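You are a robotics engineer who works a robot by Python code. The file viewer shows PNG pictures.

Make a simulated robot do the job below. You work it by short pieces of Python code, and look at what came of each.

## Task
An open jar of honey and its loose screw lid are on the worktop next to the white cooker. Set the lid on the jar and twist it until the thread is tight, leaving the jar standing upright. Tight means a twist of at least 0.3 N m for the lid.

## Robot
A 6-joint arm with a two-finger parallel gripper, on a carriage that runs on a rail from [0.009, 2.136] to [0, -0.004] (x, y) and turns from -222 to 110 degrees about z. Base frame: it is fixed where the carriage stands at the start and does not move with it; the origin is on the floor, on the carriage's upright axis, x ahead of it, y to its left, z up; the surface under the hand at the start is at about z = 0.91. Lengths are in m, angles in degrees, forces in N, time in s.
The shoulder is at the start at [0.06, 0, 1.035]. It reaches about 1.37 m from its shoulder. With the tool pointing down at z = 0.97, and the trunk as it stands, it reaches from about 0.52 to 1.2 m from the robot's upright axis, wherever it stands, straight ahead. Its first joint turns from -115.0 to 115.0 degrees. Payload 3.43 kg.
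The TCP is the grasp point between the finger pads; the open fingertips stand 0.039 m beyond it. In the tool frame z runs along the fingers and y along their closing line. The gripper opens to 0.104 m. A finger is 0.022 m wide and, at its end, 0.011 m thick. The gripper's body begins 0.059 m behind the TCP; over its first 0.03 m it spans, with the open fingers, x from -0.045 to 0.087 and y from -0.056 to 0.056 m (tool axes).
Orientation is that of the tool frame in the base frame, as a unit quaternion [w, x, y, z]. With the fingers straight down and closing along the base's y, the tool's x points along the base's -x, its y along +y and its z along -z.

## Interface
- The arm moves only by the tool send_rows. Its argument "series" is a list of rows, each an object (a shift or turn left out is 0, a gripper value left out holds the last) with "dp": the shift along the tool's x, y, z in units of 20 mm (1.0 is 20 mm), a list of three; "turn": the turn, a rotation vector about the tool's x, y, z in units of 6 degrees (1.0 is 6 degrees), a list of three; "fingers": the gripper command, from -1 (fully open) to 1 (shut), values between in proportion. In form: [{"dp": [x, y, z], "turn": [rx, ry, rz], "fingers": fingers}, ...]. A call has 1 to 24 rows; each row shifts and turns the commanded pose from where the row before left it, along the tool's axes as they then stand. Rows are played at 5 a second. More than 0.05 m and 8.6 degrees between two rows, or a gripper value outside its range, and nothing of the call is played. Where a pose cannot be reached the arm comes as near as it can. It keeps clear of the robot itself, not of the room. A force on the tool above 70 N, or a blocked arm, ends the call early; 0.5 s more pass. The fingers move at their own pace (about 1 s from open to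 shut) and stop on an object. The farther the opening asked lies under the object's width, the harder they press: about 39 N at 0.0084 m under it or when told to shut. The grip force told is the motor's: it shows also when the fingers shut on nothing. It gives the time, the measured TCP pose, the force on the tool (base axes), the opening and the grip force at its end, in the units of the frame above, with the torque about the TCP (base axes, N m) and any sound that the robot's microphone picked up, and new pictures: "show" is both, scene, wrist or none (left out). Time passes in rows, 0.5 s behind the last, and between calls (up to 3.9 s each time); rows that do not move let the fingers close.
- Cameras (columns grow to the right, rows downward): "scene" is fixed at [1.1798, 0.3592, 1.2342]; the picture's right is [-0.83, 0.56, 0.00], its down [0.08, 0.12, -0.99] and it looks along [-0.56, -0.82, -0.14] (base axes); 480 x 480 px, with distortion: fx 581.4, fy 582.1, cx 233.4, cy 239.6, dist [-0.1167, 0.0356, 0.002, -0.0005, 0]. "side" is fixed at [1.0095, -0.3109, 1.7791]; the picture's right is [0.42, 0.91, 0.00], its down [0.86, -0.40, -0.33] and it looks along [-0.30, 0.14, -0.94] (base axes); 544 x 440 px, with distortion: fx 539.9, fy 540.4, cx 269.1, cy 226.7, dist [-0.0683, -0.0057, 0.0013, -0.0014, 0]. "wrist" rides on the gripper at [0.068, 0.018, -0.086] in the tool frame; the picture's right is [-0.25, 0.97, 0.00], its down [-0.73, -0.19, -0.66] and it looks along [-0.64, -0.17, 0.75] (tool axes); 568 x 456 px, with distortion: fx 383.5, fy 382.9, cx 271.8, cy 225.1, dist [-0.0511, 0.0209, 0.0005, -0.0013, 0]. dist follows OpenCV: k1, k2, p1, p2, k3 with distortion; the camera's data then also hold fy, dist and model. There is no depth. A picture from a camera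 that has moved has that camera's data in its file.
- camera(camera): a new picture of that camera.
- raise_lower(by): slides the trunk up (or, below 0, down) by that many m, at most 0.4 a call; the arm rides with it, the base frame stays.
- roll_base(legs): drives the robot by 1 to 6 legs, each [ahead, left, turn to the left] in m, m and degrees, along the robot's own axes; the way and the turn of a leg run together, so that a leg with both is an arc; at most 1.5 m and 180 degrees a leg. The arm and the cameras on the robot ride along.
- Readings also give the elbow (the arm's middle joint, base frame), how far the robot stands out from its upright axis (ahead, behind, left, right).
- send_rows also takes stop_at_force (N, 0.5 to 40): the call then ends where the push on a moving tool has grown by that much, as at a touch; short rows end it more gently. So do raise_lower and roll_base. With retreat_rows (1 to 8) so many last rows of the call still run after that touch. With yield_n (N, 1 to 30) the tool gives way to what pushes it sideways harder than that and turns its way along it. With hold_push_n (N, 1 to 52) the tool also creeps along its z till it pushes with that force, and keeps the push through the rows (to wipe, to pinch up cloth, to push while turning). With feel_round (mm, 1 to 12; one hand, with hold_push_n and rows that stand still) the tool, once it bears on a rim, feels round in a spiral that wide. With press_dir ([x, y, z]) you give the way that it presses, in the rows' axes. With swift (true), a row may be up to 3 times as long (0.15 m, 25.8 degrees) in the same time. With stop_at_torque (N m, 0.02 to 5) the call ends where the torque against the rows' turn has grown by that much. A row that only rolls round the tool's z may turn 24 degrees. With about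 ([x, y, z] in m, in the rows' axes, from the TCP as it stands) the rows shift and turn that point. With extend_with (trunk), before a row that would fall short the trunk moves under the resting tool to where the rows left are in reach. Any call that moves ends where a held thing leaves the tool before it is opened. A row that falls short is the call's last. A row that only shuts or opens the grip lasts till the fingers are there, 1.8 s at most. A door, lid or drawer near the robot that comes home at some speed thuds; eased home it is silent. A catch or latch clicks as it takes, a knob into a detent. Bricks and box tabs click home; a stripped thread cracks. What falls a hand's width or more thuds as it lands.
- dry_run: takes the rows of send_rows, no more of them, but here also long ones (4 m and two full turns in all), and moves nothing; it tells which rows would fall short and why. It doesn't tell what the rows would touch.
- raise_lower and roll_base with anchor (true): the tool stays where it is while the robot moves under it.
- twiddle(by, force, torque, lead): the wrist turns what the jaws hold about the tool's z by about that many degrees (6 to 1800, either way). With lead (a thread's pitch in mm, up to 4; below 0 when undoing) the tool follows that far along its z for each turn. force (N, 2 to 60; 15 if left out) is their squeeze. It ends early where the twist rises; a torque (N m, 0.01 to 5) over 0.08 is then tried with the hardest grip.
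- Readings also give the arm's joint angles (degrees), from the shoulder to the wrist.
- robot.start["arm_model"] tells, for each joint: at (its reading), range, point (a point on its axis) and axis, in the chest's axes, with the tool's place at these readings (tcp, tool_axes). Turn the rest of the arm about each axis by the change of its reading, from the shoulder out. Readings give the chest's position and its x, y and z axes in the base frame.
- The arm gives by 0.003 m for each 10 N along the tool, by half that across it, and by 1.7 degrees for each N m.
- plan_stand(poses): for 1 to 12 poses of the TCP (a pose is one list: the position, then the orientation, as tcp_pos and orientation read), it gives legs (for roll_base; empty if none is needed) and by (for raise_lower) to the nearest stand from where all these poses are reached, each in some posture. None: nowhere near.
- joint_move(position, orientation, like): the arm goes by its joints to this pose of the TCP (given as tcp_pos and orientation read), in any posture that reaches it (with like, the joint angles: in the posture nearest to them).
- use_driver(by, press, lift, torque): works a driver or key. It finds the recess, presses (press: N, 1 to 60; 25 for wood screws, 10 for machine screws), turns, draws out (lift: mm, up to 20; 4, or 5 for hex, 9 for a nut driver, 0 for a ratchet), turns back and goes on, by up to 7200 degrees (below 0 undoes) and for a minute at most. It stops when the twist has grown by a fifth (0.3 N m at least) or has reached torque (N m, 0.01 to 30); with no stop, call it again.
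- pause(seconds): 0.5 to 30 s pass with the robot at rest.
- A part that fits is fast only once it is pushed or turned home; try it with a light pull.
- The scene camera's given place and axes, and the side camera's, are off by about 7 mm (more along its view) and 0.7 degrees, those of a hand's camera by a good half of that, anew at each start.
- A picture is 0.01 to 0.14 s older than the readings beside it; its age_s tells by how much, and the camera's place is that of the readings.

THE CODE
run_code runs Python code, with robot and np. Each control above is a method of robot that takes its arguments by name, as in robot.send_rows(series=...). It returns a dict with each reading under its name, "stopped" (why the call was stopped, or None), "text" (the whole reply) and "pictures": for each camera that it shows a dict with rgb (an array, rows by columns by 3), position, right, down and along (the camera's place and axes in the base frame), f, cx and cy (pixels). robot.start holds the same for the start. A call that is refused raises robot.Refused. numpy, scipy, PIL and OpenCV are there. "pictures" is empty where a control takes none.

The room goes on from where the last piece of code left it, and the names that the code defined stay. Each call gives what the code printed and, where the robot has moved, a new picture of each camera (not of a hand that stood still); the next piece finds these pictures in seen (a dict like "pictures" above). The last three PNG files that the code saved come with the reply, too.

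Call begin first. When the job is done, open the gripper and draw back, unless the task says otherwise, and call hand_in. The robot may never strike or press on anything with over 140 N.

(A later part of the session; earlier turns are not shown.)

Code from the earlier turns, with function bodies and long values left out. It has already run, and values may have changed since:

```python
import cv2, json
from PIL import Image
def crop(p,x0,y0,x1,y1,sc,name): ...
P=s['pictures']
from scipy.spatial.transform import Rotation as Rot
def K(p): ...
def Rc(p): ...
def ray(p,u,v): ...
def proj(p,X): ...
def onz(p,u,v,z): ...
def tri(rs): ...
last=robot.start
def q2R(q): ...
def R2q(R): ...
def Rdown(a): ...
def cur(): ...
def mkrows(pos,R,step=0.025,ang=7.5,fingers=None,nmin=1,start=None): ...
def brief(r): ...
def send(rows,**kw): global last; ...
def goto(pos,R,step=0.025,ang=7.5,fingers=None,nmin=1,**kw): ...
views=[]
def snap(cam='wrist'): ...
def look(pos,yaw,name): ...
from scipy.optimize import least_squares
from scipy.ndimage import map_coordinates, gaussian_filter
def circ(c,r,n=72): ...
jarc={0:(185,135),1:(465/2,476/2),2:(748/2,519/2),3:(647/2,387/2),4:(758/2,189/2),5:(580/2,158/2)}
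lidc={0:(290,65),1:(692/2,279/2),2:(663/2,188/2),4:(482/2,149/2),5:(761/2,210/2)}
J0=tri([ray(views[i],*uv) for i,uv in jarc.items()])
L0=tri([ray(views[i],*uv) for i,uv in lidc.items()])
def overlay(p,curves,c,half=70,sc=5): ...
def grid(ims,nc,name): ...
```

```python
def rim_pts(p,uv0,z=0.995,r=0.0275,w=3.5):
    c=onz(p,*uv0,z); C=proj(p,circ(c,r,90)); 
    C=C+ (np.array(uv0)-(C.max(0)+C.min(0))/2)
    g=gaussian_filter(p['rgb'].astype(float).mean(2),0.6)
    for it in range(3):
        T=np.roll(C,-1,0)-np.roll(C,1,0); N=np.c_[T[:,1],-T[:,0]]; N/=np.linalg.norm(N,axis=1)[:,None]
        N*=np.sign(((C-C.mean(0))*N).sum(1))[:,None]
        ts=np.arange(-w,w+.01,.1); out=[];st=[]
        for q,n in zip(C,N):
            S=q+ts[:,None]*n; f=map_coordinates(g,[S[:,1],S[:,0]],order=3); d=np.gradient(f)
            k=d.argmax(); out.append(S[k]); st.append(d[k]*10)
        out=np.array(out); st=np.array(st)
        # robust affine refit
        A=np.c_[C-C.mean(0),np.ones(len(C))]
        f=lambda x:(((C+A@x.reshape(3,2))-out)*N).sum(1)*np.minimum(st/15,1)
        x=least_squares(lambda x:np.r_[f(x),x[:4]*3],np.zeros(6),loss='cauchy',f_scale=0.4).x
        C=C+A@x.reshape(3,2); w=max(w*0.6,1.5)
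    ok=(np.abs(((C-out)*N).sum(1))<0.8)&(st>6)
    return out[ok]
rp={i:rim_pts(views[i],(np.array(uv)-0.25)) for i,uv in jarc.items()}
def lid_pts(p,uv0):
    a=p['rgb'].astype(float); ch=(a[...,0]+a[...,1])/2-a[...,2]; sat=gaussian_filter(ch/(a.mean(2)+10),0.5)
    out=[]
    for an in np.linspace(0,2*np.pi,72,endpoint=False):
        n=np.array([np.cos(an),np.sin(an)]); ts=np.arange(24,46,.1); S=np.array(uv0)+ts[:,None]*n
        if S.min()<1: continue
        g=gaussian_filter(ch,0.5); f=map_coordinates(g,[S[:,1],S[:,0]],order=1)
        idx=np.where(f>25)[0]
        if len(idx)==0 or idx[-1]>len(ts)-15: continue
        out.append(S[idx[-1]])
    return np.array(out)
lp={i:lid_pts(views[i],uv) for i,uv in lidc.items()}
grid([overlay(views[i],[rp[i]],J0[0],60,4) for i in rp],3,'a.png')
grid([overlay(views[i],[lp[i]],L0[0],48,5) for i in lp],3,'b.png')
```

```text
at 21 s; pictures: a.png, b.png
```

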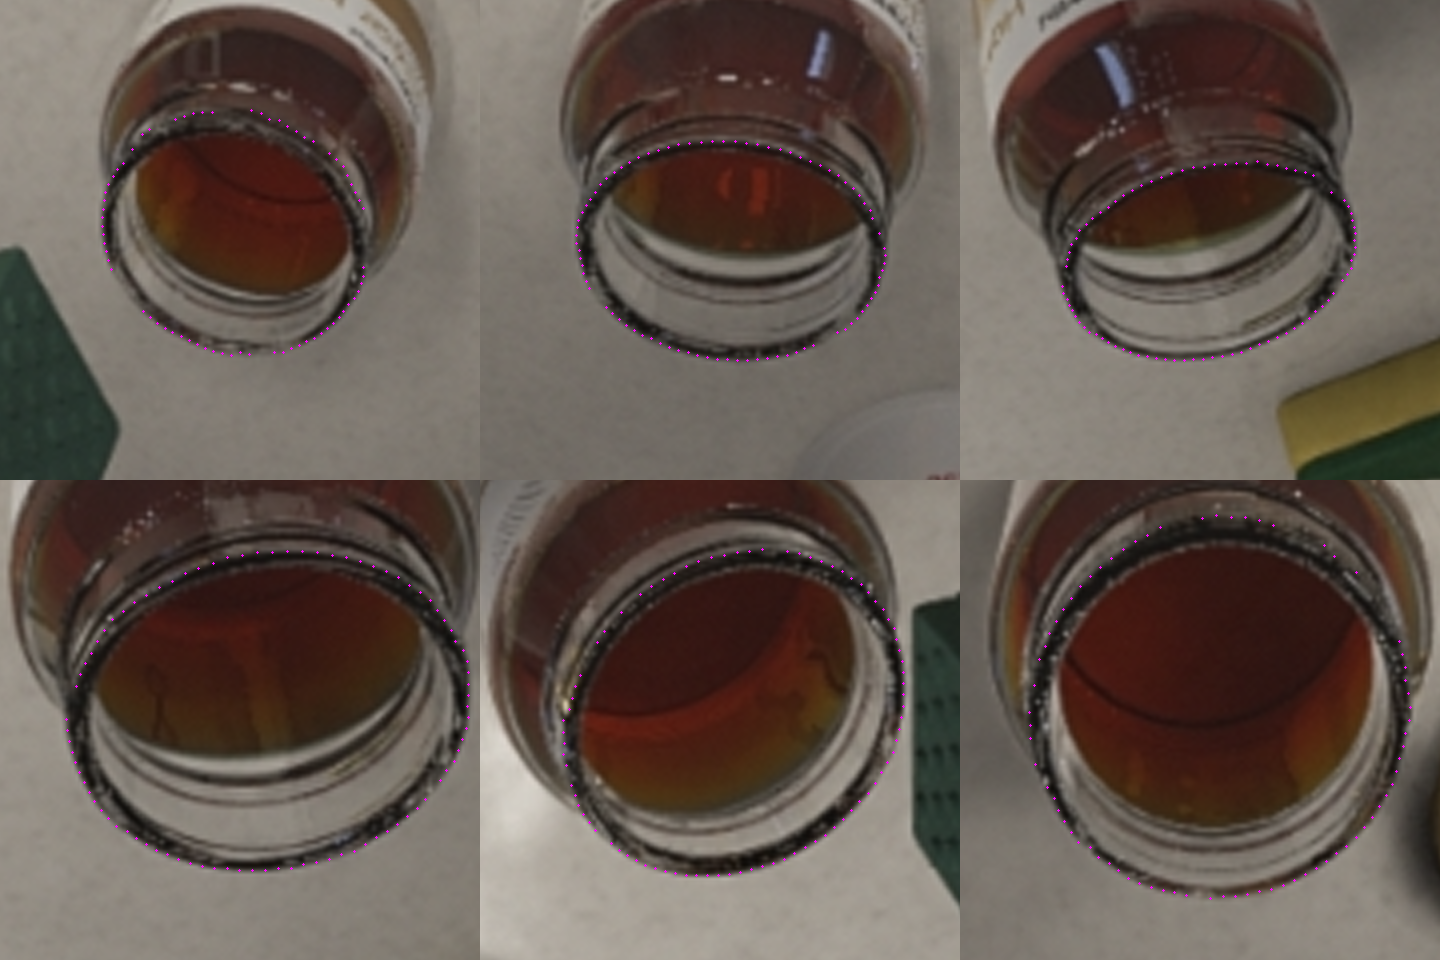

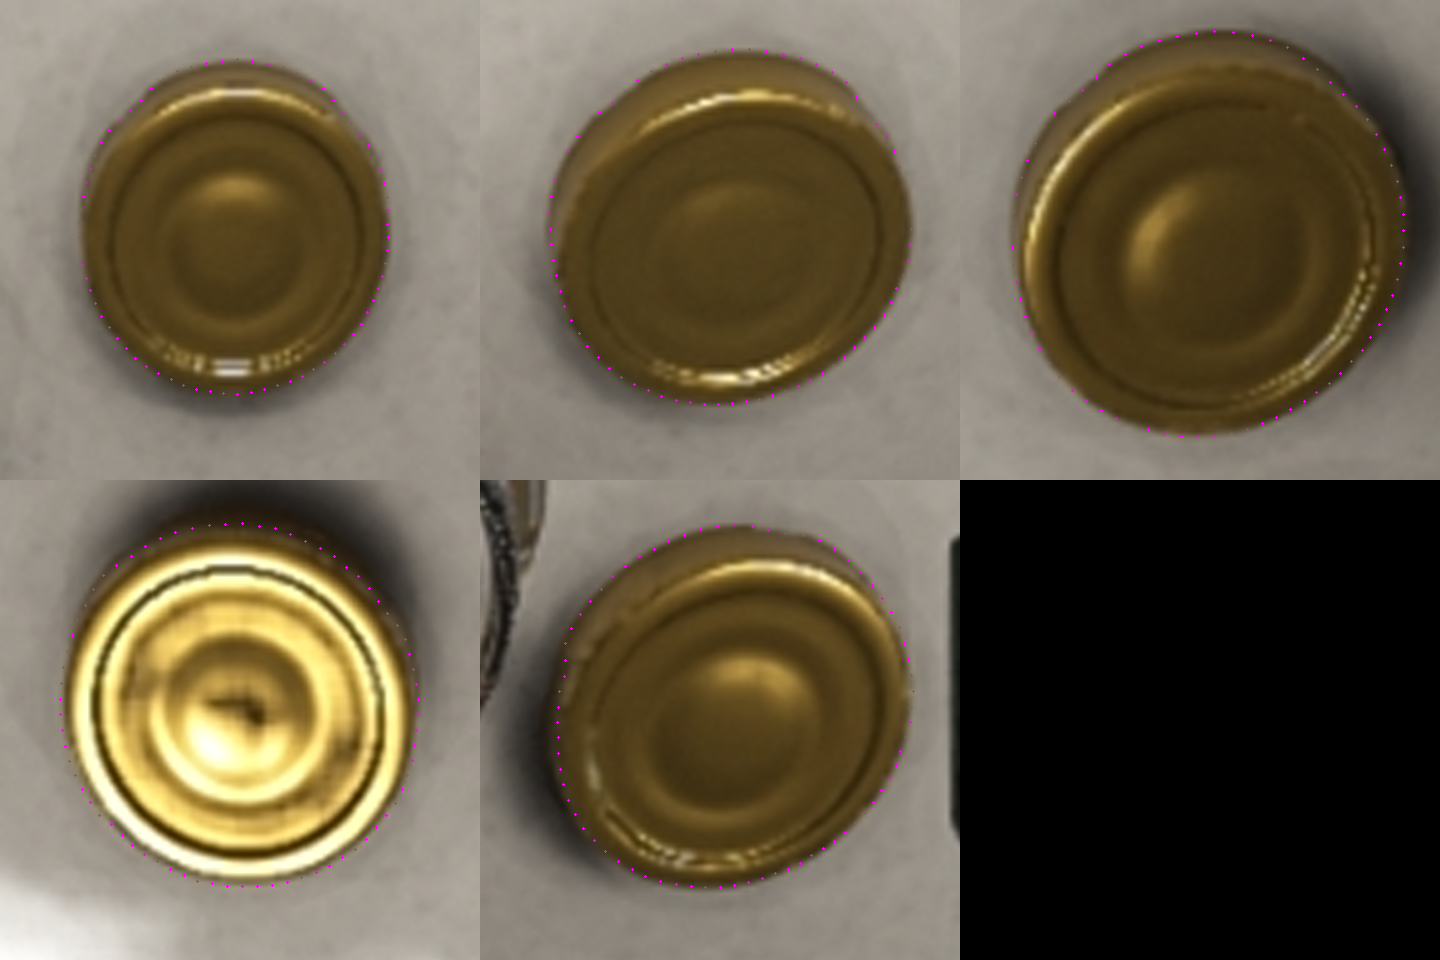

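```python
camT=np.array([0.068,0.018,-0.086])
Rct=Rot.from_matrix(np.array([Rc(p)@p['Rt'] for p in views])).mean().as_matrix()
def corr(p,dc,dv=np.zeros(6)):
    Ra=Rot.from_matrix(np.array([p['Rt'],Rct.T@Rc(p)]).transpose(0,1,2)*1 if False else np.array([p['Rt'],(Rct.T@Rc(p)).T])).mean().as_matrix()
    t=0.5*(p['tcp']+p['position']-Ra@camT)+dv[:3]
    Ra=Rot.from_rotvec(dv[3:]).as_matrix()@Ra
    q=dict(p); q['position']=t+Ra@(camT+dc[:3]); M=Rot.from_rotvec(dc[3:]).as_matrix()@Rct@Ra.T
    q['right'],q['down'],q['along']=M; q['tcp2']=t; q['Rt2']=Ra; return q
def und(p,uv): return np.c_[cv2.undistortPoints(uv.reshape(-1,1,2).astype(float),K(p),np.array(p['dist'],float))[:,0],np.ones(len(uv))]
ru={i:und(views[i],rp[i]) for i in rp}; lu={i:und(views[i],lp[i]) for i in lp}
def hit(q,U,z):
    D=U@Rc(q); o=q['position']; return o[:2]+D[:,:2]*((z-o[2])/D[:,2])[:,None]
def res(x):
    dc=x[:6]; J=x[6:10]; L=x[10:15]; dv=x[15:].reshape(-1,6); r=[dc[:3]/0.003,dc[3:]/np.radians(0.4),(dv[:,:3]/0.0007).ravel(),(dv[:,3:]/np.radians(0.12)).ravel()]
    for i in range(6):
        q=corr(views[i],dc,dv[i])
        if i in ru:
            e=(np.linalg.norm(hit(q,ru[i],J[2])-J[:2],axis=1)-J[3])/0.0004; r.append(np.sign(e)*np.sqrt(np.log1p(e**2))*0.5)
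        if i in lu:
            a=hit(q,lu[i],L[2])-L[:2]; b=hit(q,lu[i],L[3])-L[:2]; d=b-a; t=np.clip(-(a*d).sum(1)/(d*d).sum(1),0,1)
            e=(np.linalg.norm(a+t[:,None]*d,axis=1)-L[4])/0.0004; r.append(np.sign(e)*np.sqrt(np.log1p(e**2))*0.5)
    return np.concatenate(r)
x0=np.r_[np.zeros(6),J0[0],0.0275,L0[0][:2],0.918,0.905,0.03,np.zeros(36)]
sol=least_squares(res,x0,x_scale=0.001); x=sol.x
sd=np.sqrt(np.diag(np.linalg.inv(sol.jac.T@sol.jac)))
np.set_printoptions(suppress=True,precision=4,linewidth=160)
print('cam',x[:3],np.degrees(x[3:6]),sd[:3]); print('jar',x[6:10],sd[6:10]); print('lid',x[10:15],sd[10:15]); print(x[15:].reshape(-1,6)*[1000,1000,1000,57.3,57.3,57.3], sol.cost)
DC=x[:6].copy(); JAR=x[6:10].copy(); LID=x[10:15].copy()
q=corr(views[3],DC)
# fingertip corners
for n,uv in dict(l1=(261/2,282/2),l2=(311/2,372/2),r1=(849/2,138/2),r2=(849/2,249/2)).items():
    o,d=ray(q,*uv); o=q['Rt2'].T@(o-q['tcp2']); d=q['Rt2'].T@d; y=0.052*(1 if n[0]=='r' else -1); print(n,o+d*(y-o[1])/d[1], o+d*(0.039-o[2])/d[2])
```

```text
cam [-0.0035 -0.0037  0.    ] [ 0.082  -0.4714 -0.2313] [0.0009 0.0008 0.003 ]
jar [ 0.9066 -0.3122  1.0039  0.0264] [0.0005 0.0005 0.0033 0.0002]
lid [ 0.8988 -0.2182  0.9215  0.9084  0.0286] [0.0004 0.0004 0.0037 0.0038 0.0002]
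[[ 0.0963 -0.0826  0.3335  0.0084  0.0292  0.0429]
 [ 0.1338 -0.1137  0.6153 -0.0667 -0.0564  0.0169]
 [ 0.453   0.0587 -0.4019 -0.0184 -0.0316  0.0434]
 [-0.4845  0.0726 -0.2281  0.0013  0.0211 -0.0147]
 [-0.1217  0.0362 -0.3713 -0.0377 -0.0662 -0.076 ]
 [-0.0763  0.0284  0.0526  0.0508  0.0235  0.0047]] 51.4485130966007
l1 [ 0.0109 -0.052   0.04  ] [ 0.0114 -0.0515  0.039 ]
l2 [-0.01  -0.052  0.04 ] [-0.0094 -0.0515  0.039 ]
r1 [0.012  0.052  0.0367] [0.011  0.0527 0.039 ]
r2 [-0.008   0.052   0.0369] [-0.0092  0.0526  0.039 ]
at 21 s; pictures: none, as the robot has not moved
```

```python
goto([LID[0],LID[1],1.10],Rdown(90))
def fcmd(w): return 1-2*w/0.104
fv=[]
for w in (0.072,0.057):
    send([{'fingers':fcmd(w)}]); send([{}]*2)
    p=robot.camera(camera='wrist')['pictures']['wrist']; p=dict(p); p['tcp'],p['Rt']=cur(); p['w']=last['width']; fv.append(p)
    Image.fromarray(p['rgb']).resize((1136,912),Image.BICUBIC).save('a.png' if w>0.06 else 'b.png')
rows=mkrows([JAR[0],JAR[1],1.04],Rdown(90),step=1,ang=400)
for sgn,n in ((-1,12),(1,6)):
    r=robot.dry_run(series=rows+[{'turn':[0,0,sgn*20/6]}]*n); print(r['text'])
```

```text
t 25.6 pos [ 0.8979 -0.2189  1.099 ] yaw/tilt [90.32 -0.41  0.08] F [0.6, -0.4, -0.4] T [-0.01, 0.0, 0.02] w 0.1041 g 0.0 J [14.5, 38.5, 0.0, 87.4, -0.4, 54.0, 76.0] stopped None
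t 26.2 pos [ 0.8987 -0.2177  1.0998] yaw/tilt [90.32 -0.41  0.08] F [0.4, -0.9, 1.3] T [0.0, -0.01, 0.01] w 0.0718 g 0.6 J [14.5, 38.5, 0.0, 87.4, -0.4, 54.0, 76.0] stopped None
t 26.6 pos [ 0.8987 -0.2177  1.0998] yaw/tilt [90.32 -0.41  0.08] F [-0.6, -0.4, 0.3] T [-0.01, 0.01, 0.04] w 0.0718 g 0.0 J [14.5, 38.5, 0.0, 87.4, -0.4, 54.0, 76.0] stopped None
t 27.6 pos [ 0.8987 -0.2177  1.0998] yaw/tilt [90.32 -0.41  0.08] F [-0.2, -0.7, 0.4] T [0.01, 0.05, 0.02] w 0.0569 g 0.1 J [14.5, 38.5, 0.0, 87.4, -0.4, 54.0, 76.0] stopped None
t 28.1 pos [ 0.8987 -0.2177  1.0998] yaw/tilt [90.32 -0.41  0.08] F [0.2, 0.7, -0.5] T [0.0, -0.02, -0.02] w 0.0569 g 0.0 J [14.5, 38.5, 0.0, 87.4, -0.4, 54.0, 76.0] stopped None
every row is in reach
would fall short: row 7 (row 7: joint 6 at its end (1 is at the shoulder); short by 0.001 m and 16.0 degrees; another posture of the arm reaches the last pose; with extend_with the robot looks for a place from which the rows are in reach)
at 28 s; pictures: scene, wrist, side, a.png, b.png
```

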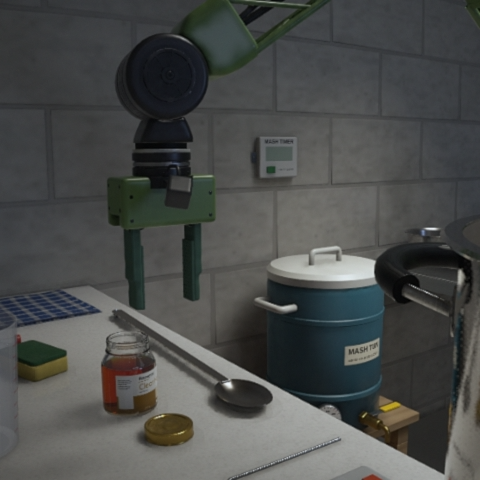

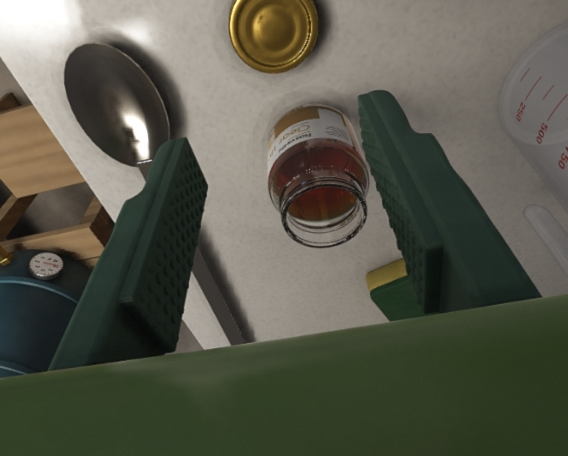

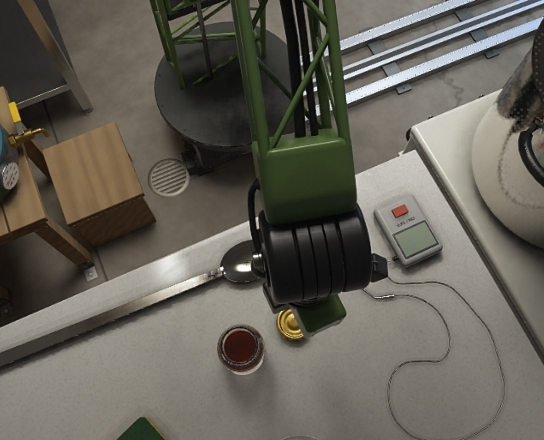

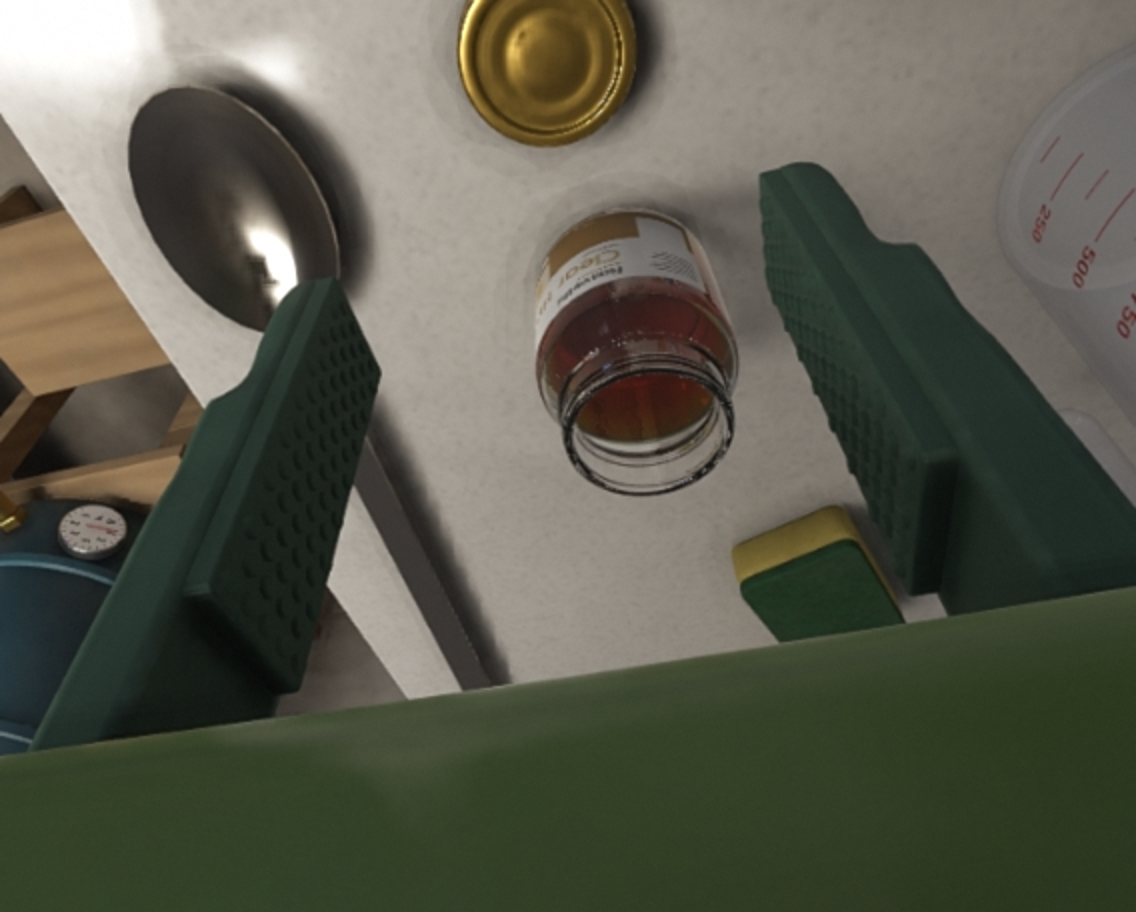

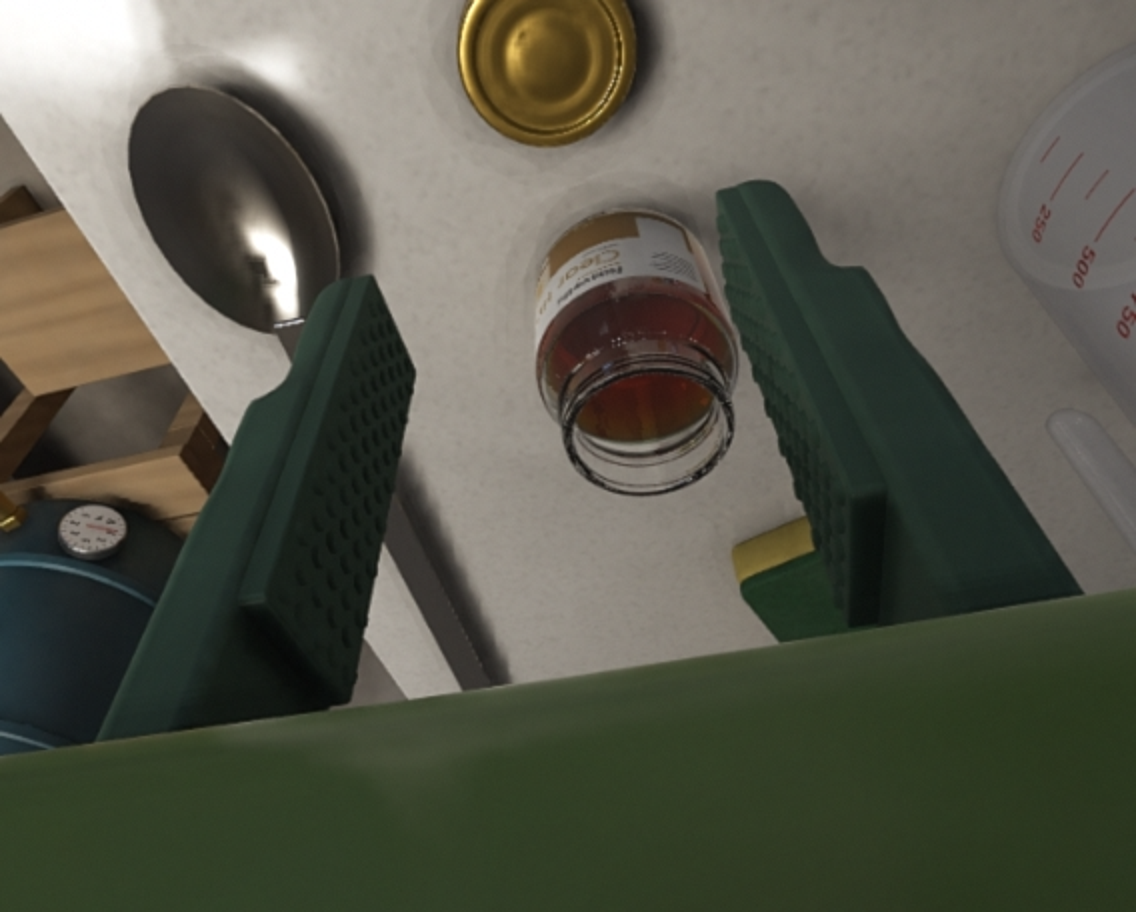

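```python
def tool_ray(p,u,v):
    q=corr(p,DC); o,d=ray(q,u,v); return q['Rt2'].T@(o-q['tcp2']),q['Rt2'].T@d
for p,pts in ((fv[0],dict(l1=(338,278),l2=(381,372),r1=(760,174))),(fv[1],dict(l1=(373,275),l2=(415,371),r1=(717,191)))):
    for n,uv in pts.items():
        o,d=tool_ray(p,uv[0]/2,uv[1]/2); xx=0.0105*(1 if n[1]=='1' else -1); print(p['w'],n,o+d*(xx-o[0])/d[0])
send([{'fingers':fcmd(0.074)}])
goto([LID[0],LID[1],0.975],Rdown(90),step=0.015)
robot.pause(seconds=0.5); p=snap(); q=corr(p,DC)
Image.fromarray(overlay(q,[circ([LID[0],LID[1],LID[2]],LID[4]),circ([LID[0],LID[1],LID[3]],LID[4])],[LID[0],LID[1],LID[2]],130,4)).save('a.png')
```

```text
0.0718 l1 [ 0.0105 -0.0357  0.0344]
0.0718 l2 [-0.0105 -0.0363  0.0349]
0.0718 r1 [0.0105 0.0373 0.0346]
0.0569 l1 [ 0.0105 -0.0287  0.0321]
0.0569 l2 [-0.0105 -0.0291  0.0326]
0.0569 r1 [0.0105 0.0299 0.0321]
t 28.7 pos [ 0.8987 -0.2177  1.0998] yaw/tilt [90.32 -0.41  0.08] F [-0.3, -0.4, 0.5] T [0.02, 0.01, -0.04] w 0.0741 g 0.0 J [14.5, 38.5, 0.0, 87.4, -0.4, 54.0, 76.0] stopped None
t 30.9 pos [ 0.8986 -0.2158  0.9715] yaw/tilt [89.68  0.16 -0.16] F [-0.2, -0.2, -0.3] T [-0.02, 0.01, -0.03] w 0.0741 g 0.0 J [14.5, 44.7, 0.0, 92.2, 0.2, 42.8, 75.1] stopped None
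at 31 s; pictures: scene, wrist, side, a.png
```

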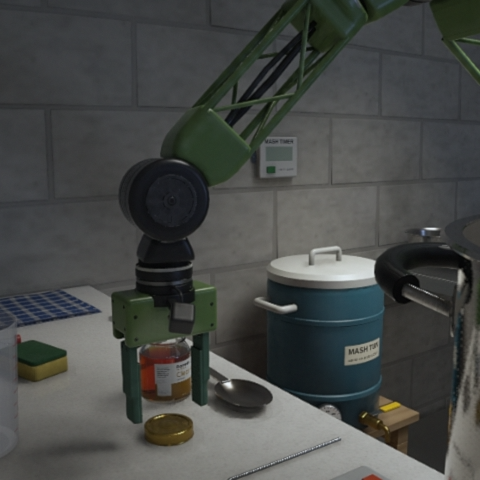

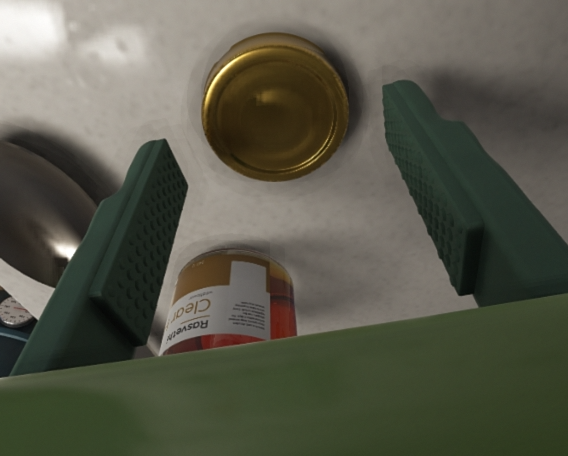

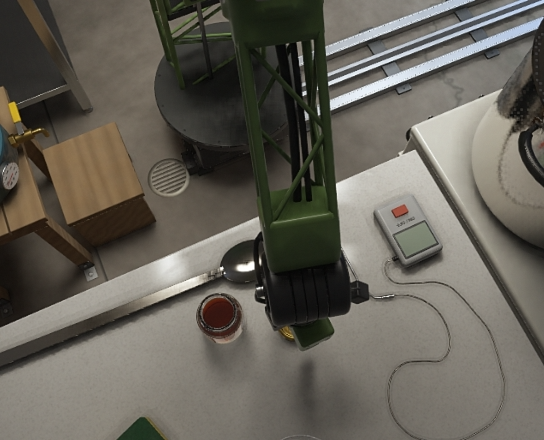

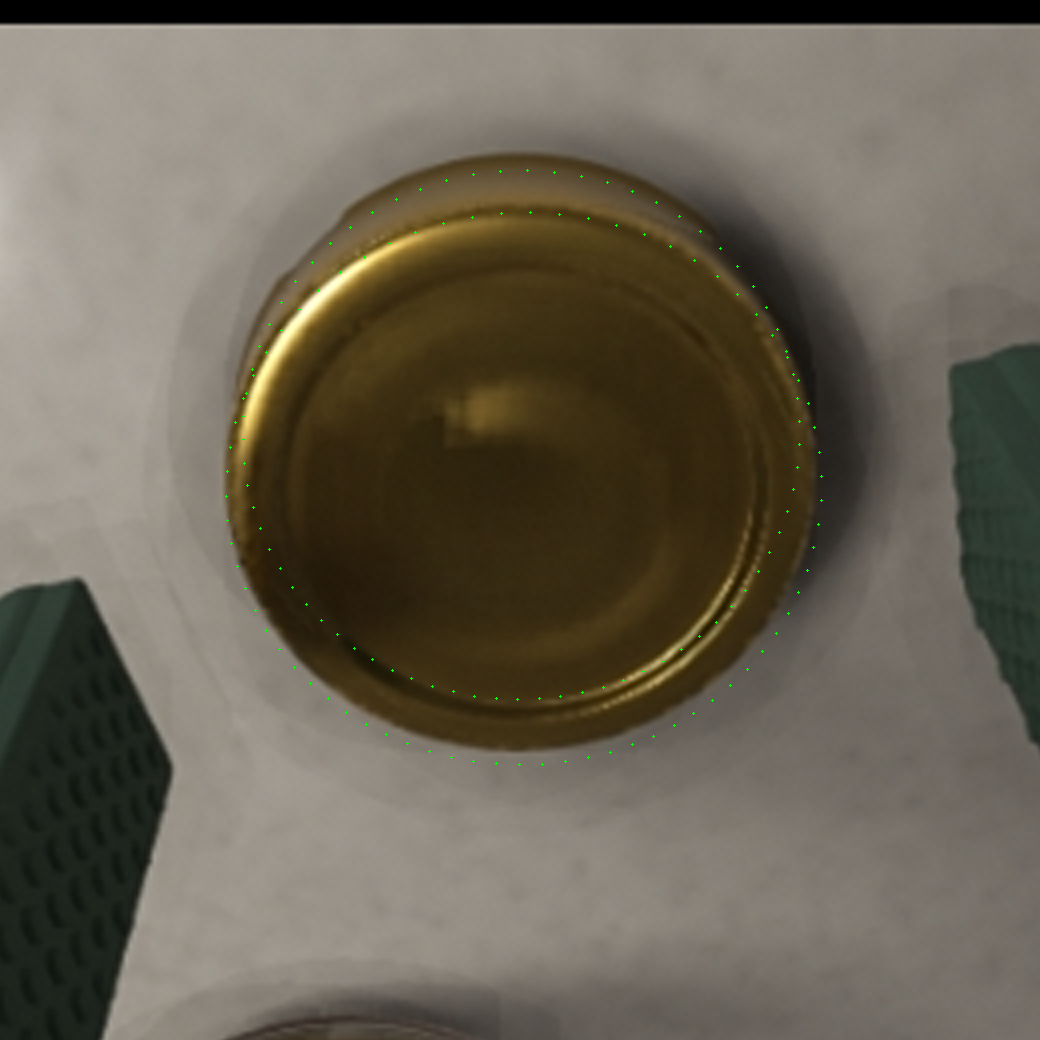

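```python
print(last['text'])
S1={k:robot.camera(camera=k)['pictures'][k] for k in ('scene','side')}
crop(S1['side'],170,270,330,395,6,'a.png'); crop(S1['scene'],90,310,280,460,5,'b.png')
old=onz(P['side'],200+282/7,285+428/7,1.004); new=onz(S1['side'],219,314,1.004); print(old,new,new-old, JAR[:3]+new-old)
d=np.abs(S1['side']['rgb'].astype(int)-P['side']['rgb']).sum(2); Image.fromarray(np.clip(d*2,0,255).astype(np.uint8)).resize((1088,880)).save('c.png')
```

```text
time_s: 30.9
tcp_pos: [0.8986, -0.2158, 0.9715]
orientation: [0.0, 0.705, 0.709, 0.002]
wrist_force: [-0.2, -0.2, -0.3]
wrist_torque: [-0.02, 0.01, -0.03]
width: 0.0741
grip_force: 0.0
joint angles: [14.5, 44.7, 0.0, 92.2, 0.2, 42.8, 75.1]
elbow: [0.5593, -0.1326, 1.4924]
joints allow a turn about the tool's z of: [90.0, -240.0]
trunk travel left (down, up): [-0.65, 0.34]
robot x, y, heading: [-0.0006, -0.0015, 0.2]
stands out: [0.967, 0.292, 2.367, 0.277]
chest position: [-0.0003, 0.0008, 1.0354]
chest axes: [[1.0, 0.0, 0.0], [0.0, 1.0, 0.0], [0.0, 0.0, 1.0]]
[ 0.9097 -0.3096  1.004 ] [ 0.8551 -0.3189  1.004 ] [-0.0547 -0.0093  0.    ] [ 0.8519 -0.3215  1.0039]
at 31 s; pictures: a.png, b.png, c.png
```

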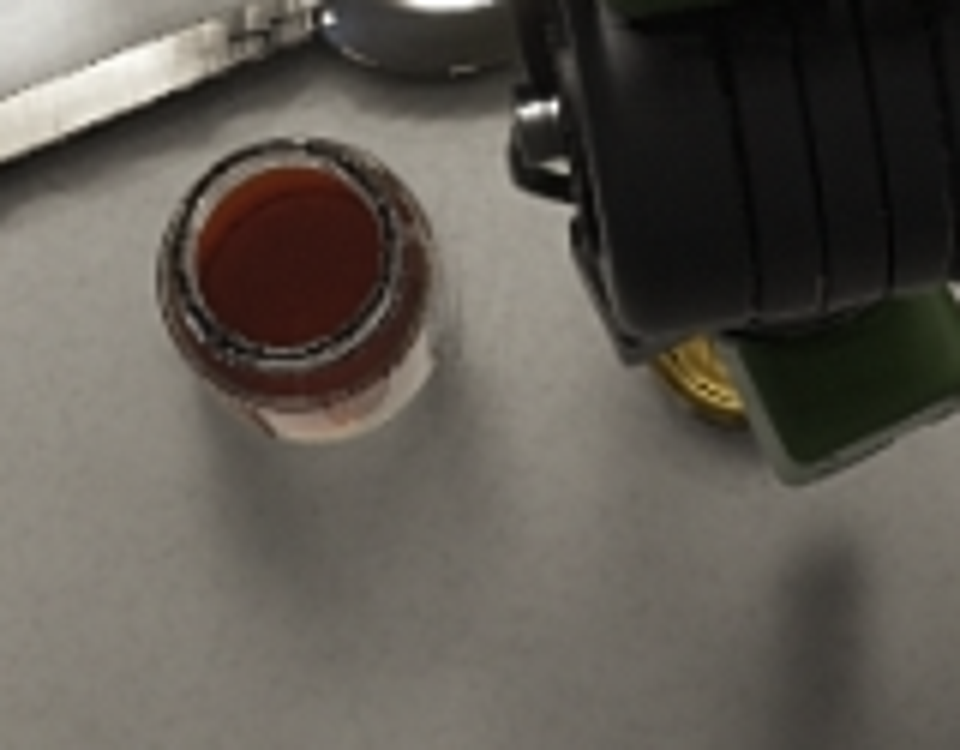

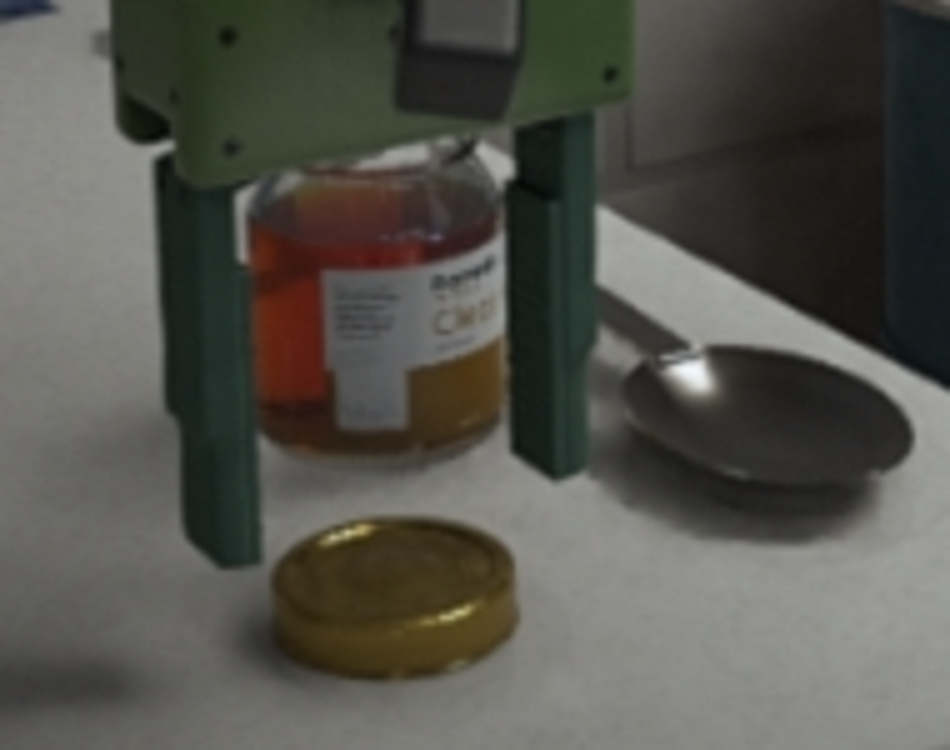

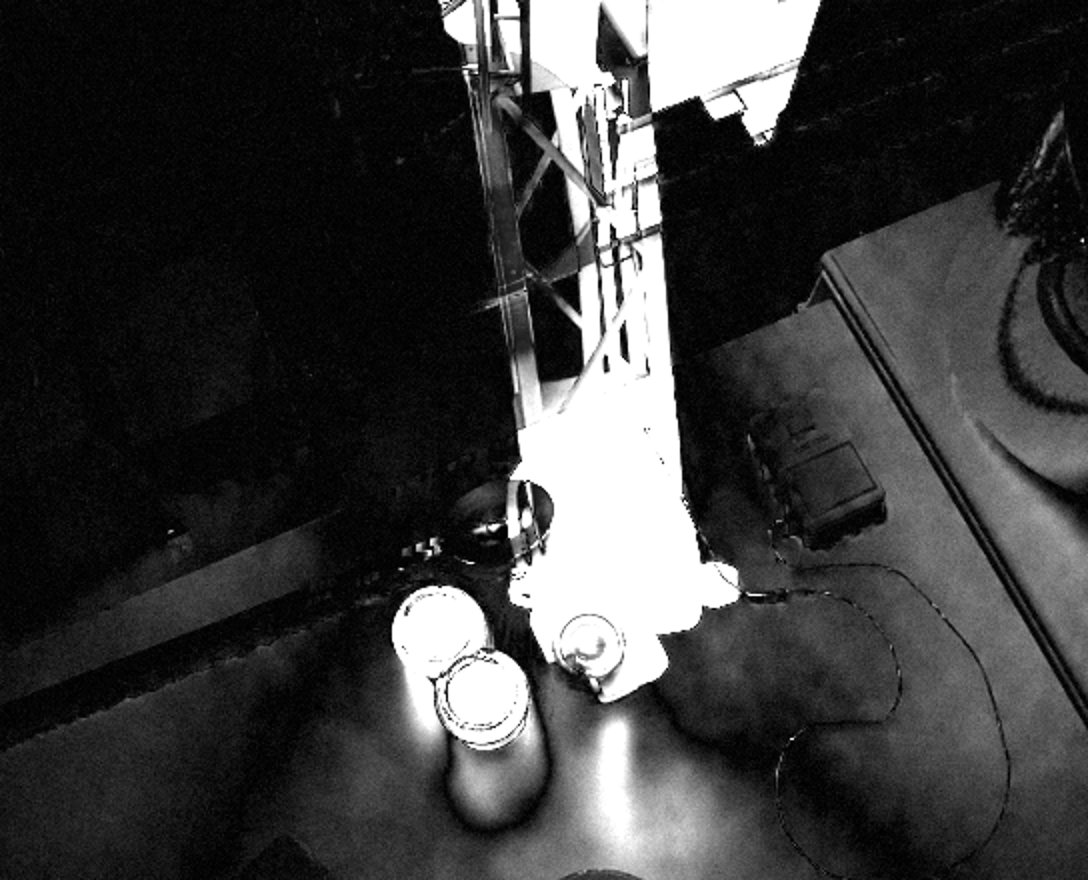

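```python
def seg_lid(p,uv0,r0,r1,th=18):
    a=p['rgb'].astype(float); g=gaussian_filter((a[...,0]+a[...,1])/2-a[...,2],0.6); out=[]
    for an in np.linspace(0,2*np.pi,72,endpoint=False):
        n=np.array([np.cos(an),np.sin(an)]); ts=np.arange(r0,r1,.1); S=np.array(uv0)+ts[:,None]*n
        if S.min()<1: continue
        f=map_coordinates(g,[S[:,1],S[:,0]],order=1); idx=np.where(f>th)[0]
        if len(idx)==0 or idx[-1]>len(ts)-15: continue
        out.append(S[idx[-1]])
    return np.array(out)
def lidres(q,U,L):
    a=hit(q,U,L[2])-L[:2]; b=hit(q,U,L[3])-L[:2]; d=b-a; t=np.clip(-(a*d).sum(1)/(d*d).sum(1),0,1)
    return np.linalg.norm(a+t[:,None]*d,axis=1)-L[4]
p=views[-1]; q=corr(p,DC); pts=seg_lid(p,(275,107),55,90); U=und(p,pts)
f=least_squares(lambda x:lidres(q,U,np.r_[x[:2],LID[2]+x[2],LID[3]+x[2],LID[4]])*1000,np.r_[LID[:2],0],loss='cauchy',f_scale=0.3,x_scale=0.001); print(f.x,q['tcp2'],np.std(f.fun))
lx=f.x[:2]
goto([lx[0],lx[1],0.956],Rdown(90),step=0.008,fingers=fcmd(0.070))
send([{'dp':[0,0,0.05]}]*20,stop_at_force=3); print(last['text'])
```

```text
[ 0.8986 -0.2164  0.0002] [ 0.8987 -0.2166  0.9726] 0.31419018600264464
t 32.3 pos [ 0.8983 -0.2165  0.9577] yaw/tilt [90.32  0.49  0.16] F [-0.5, -0.2, -0.3] T [-0.01, -0.01, 0.01] w 0.0699 g 0.1 J [14.6, 45.6, 0.0, 92.5, 0.5, 42.1, 75.3] stopped None
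t 36.5 pos [ 0.8999 -0.2185  0.943 ] yaw/tilt [90.32  0.4   0.08] F [-0.5, -0.3, 1.2] T [-0.01, -0.04, 0.0] w 0.0699 g 0.0 J [14.7, 46.5, 0.0, 92.8, 0.5, 40.9, 75.2] stopped stopped in row 19: the force on the tool changed by as much as was asked; the commanded pose now lies on the row's line, as far along as the tool got
time_s: 36.5
tcp_pos: [0.8999, -0.2185, 0.943]
orientation: [-0.003, 0.709, 0.705, 0.002]
wrist_force: [-0.5, -0.3, 1.2]
wrist_torque: [-0.01, -0.04, 0.0]
width: 0.0699
grip_force: 0.0
joint angles: [14.7, 46.5, 0.0, 92.8, 0.5, 40.9, 75.2]
elbow: [0.5746, -0.1363, 1.4743]
joints allow a turn about the tool's z of: [90.0, -240.0]
trunk travel left (down, up): [-0.65, 0.34]
robot x, y, heading: [-0.0006, -0.0015, 0.2]
stands out: [0.968, 0.293, 2.367, 0.28]
chest position: [-0.0003, 0.0009, 1.0354]
chest axes: [[1.0, 0.0, 0.0], [0.0, 1.0, 0.0], [0.0, 0.0, 1.0]]
stopped in row 19: the force on the tool changed by as much as was asked; the commanded pose now lies on the row's line, as far along as the tool got
at 37 s; pictures: scene, wrist, side
```

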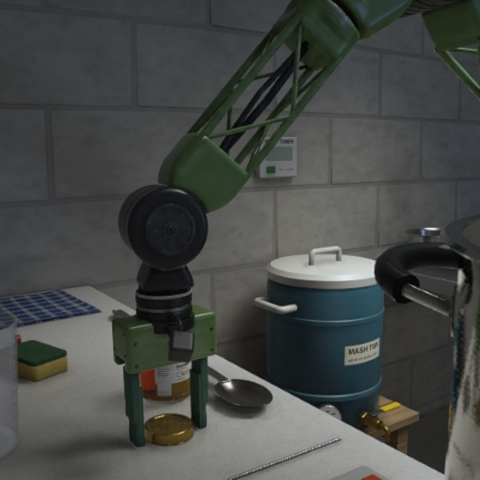

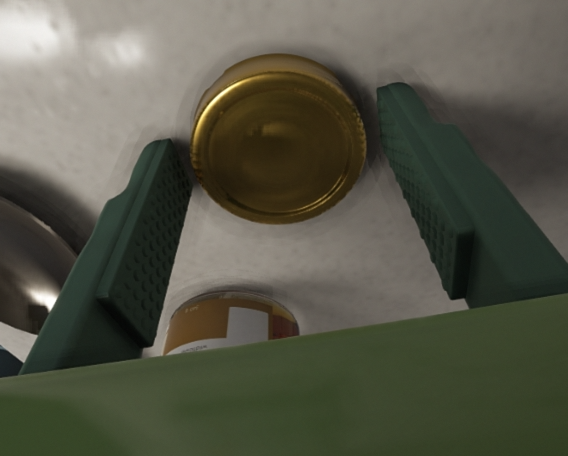

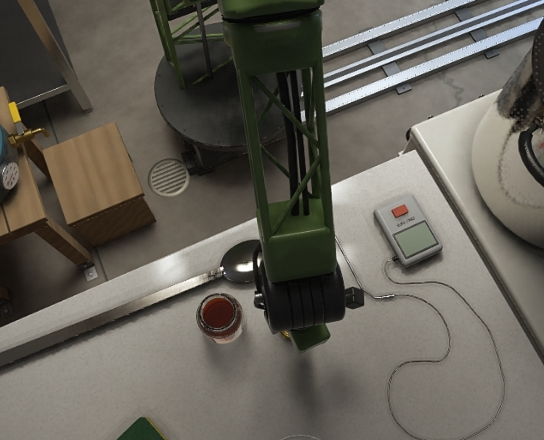

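```python
def toolcam(p):
    q=dict(p); q['position']=camT+DC[:3]; M=Rot.from_rotvec(DC[3:]).as_matrix()@Rct; q['right'],q['down'],q['along']=M; return q
def lid_in_tool(p,uv0,r0=60,r1=105,z0=0.0215,show='a.png'):
    q=toolcam(p); pts=seg_lid(p,uv0,r0,r1); U=und(p,pts); H=LID[2]-LID[3]
    f=least_squares(lambda x:lidres(q,U,np.r_[x[:2],x[2],x[2]+H,LID[4]])*1000,np.r_[0,0,z0],loss='cauchy',f_scale=0.2,x_scale=0.001)
    x=f.x; Image.fromarray(overlay(q,[circ(x,LID[4]),circ(x+[0,0,H],LID[4]),pts],x,130,4)).save(show); return x,np.median(np.abs(f.fun))
p=snap(); print(lid_in_tool(p,(279,140)))
```

```text
(array([0.0016, 0.0005, 0.0208]), np.float64(0.14857980678237986))
at 37 s; pictures: a.png
```

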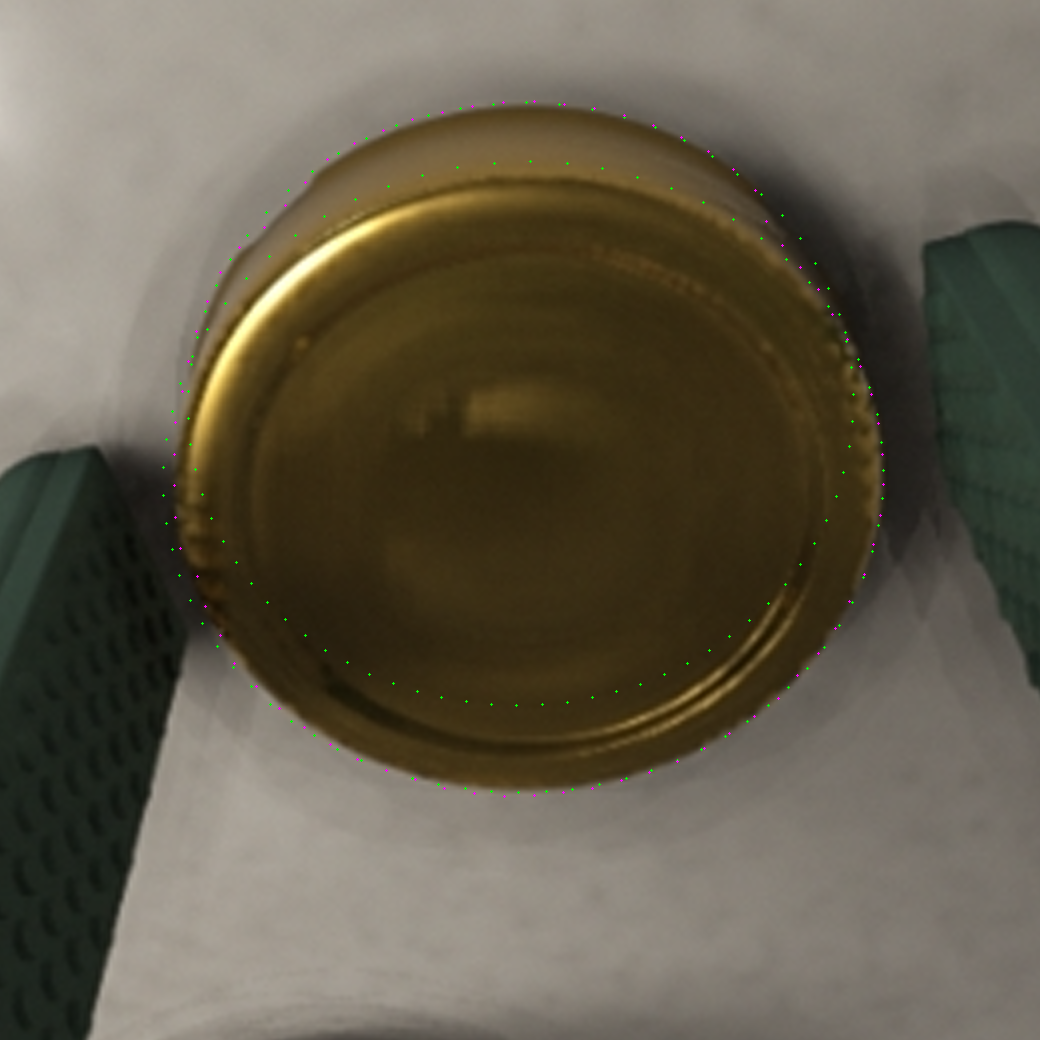

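```python
send([{'dp':[0,0,-0.04]},{'dp':[0.07,0,0],'turn':[0,-0.3/6,0]},{},{'fingers':fcmd(0.062)},{},{'dp':[0,0,0.05]},{},{}])
p=snap(); print(lid_in_tool(p,(279,140)))
send([{'fingers':fcmd(0.054)},{},{}]); send([{'fingers':1},{},{}])
p=snap(); print(lid_in_tool(p,(279,140),show='b.png'))
```

```text
t 38.6 pos [ 0.8998 -0.2168  0.9426] yaw/tilt [90.32 -0.24  0.08] F [0.3, 0.0, 0.4] T [-0.03, -0.03, 0.04] w 0.0622 g 0.1 J [14.4, 46.5, 0.0, 93.0, -0.5, 40.5, 76.2] stopped None
(array([0.0005, 0.0002, 0.0205]), np.float64(0.12108340138212818))
t 39.6 pos [ 0.8998 -0.2168  0.9425] yaw/tilt [90.32 -0.24  0.08] F [-0.2, 0.5, -0.1] T [0.0, 0.04, 0.03] w 0.0593 g 14.8 J [14.4, 46.5, 0.0, 93.0, -0.5, 40.5, 76.2] stopped None
t 40.6 pos [ 0.8998 -0.2168  0.9425] yaw/tilt [90.32 -0.24  0.08] F [0.7, -0.2, 1.0] T [0.0, 0.02, 0.01] w 0.0593 g 37.7 J [14.4, 46.5, 0.0, 93.0, -0.5, 40.5, 76.2] stopped None
(array([0.0006, 0.0002, 0.02  ]), np.float64(0.16429002191968406))
at 41 s; pictures: scene, wrist, side, a.png, b.png
```

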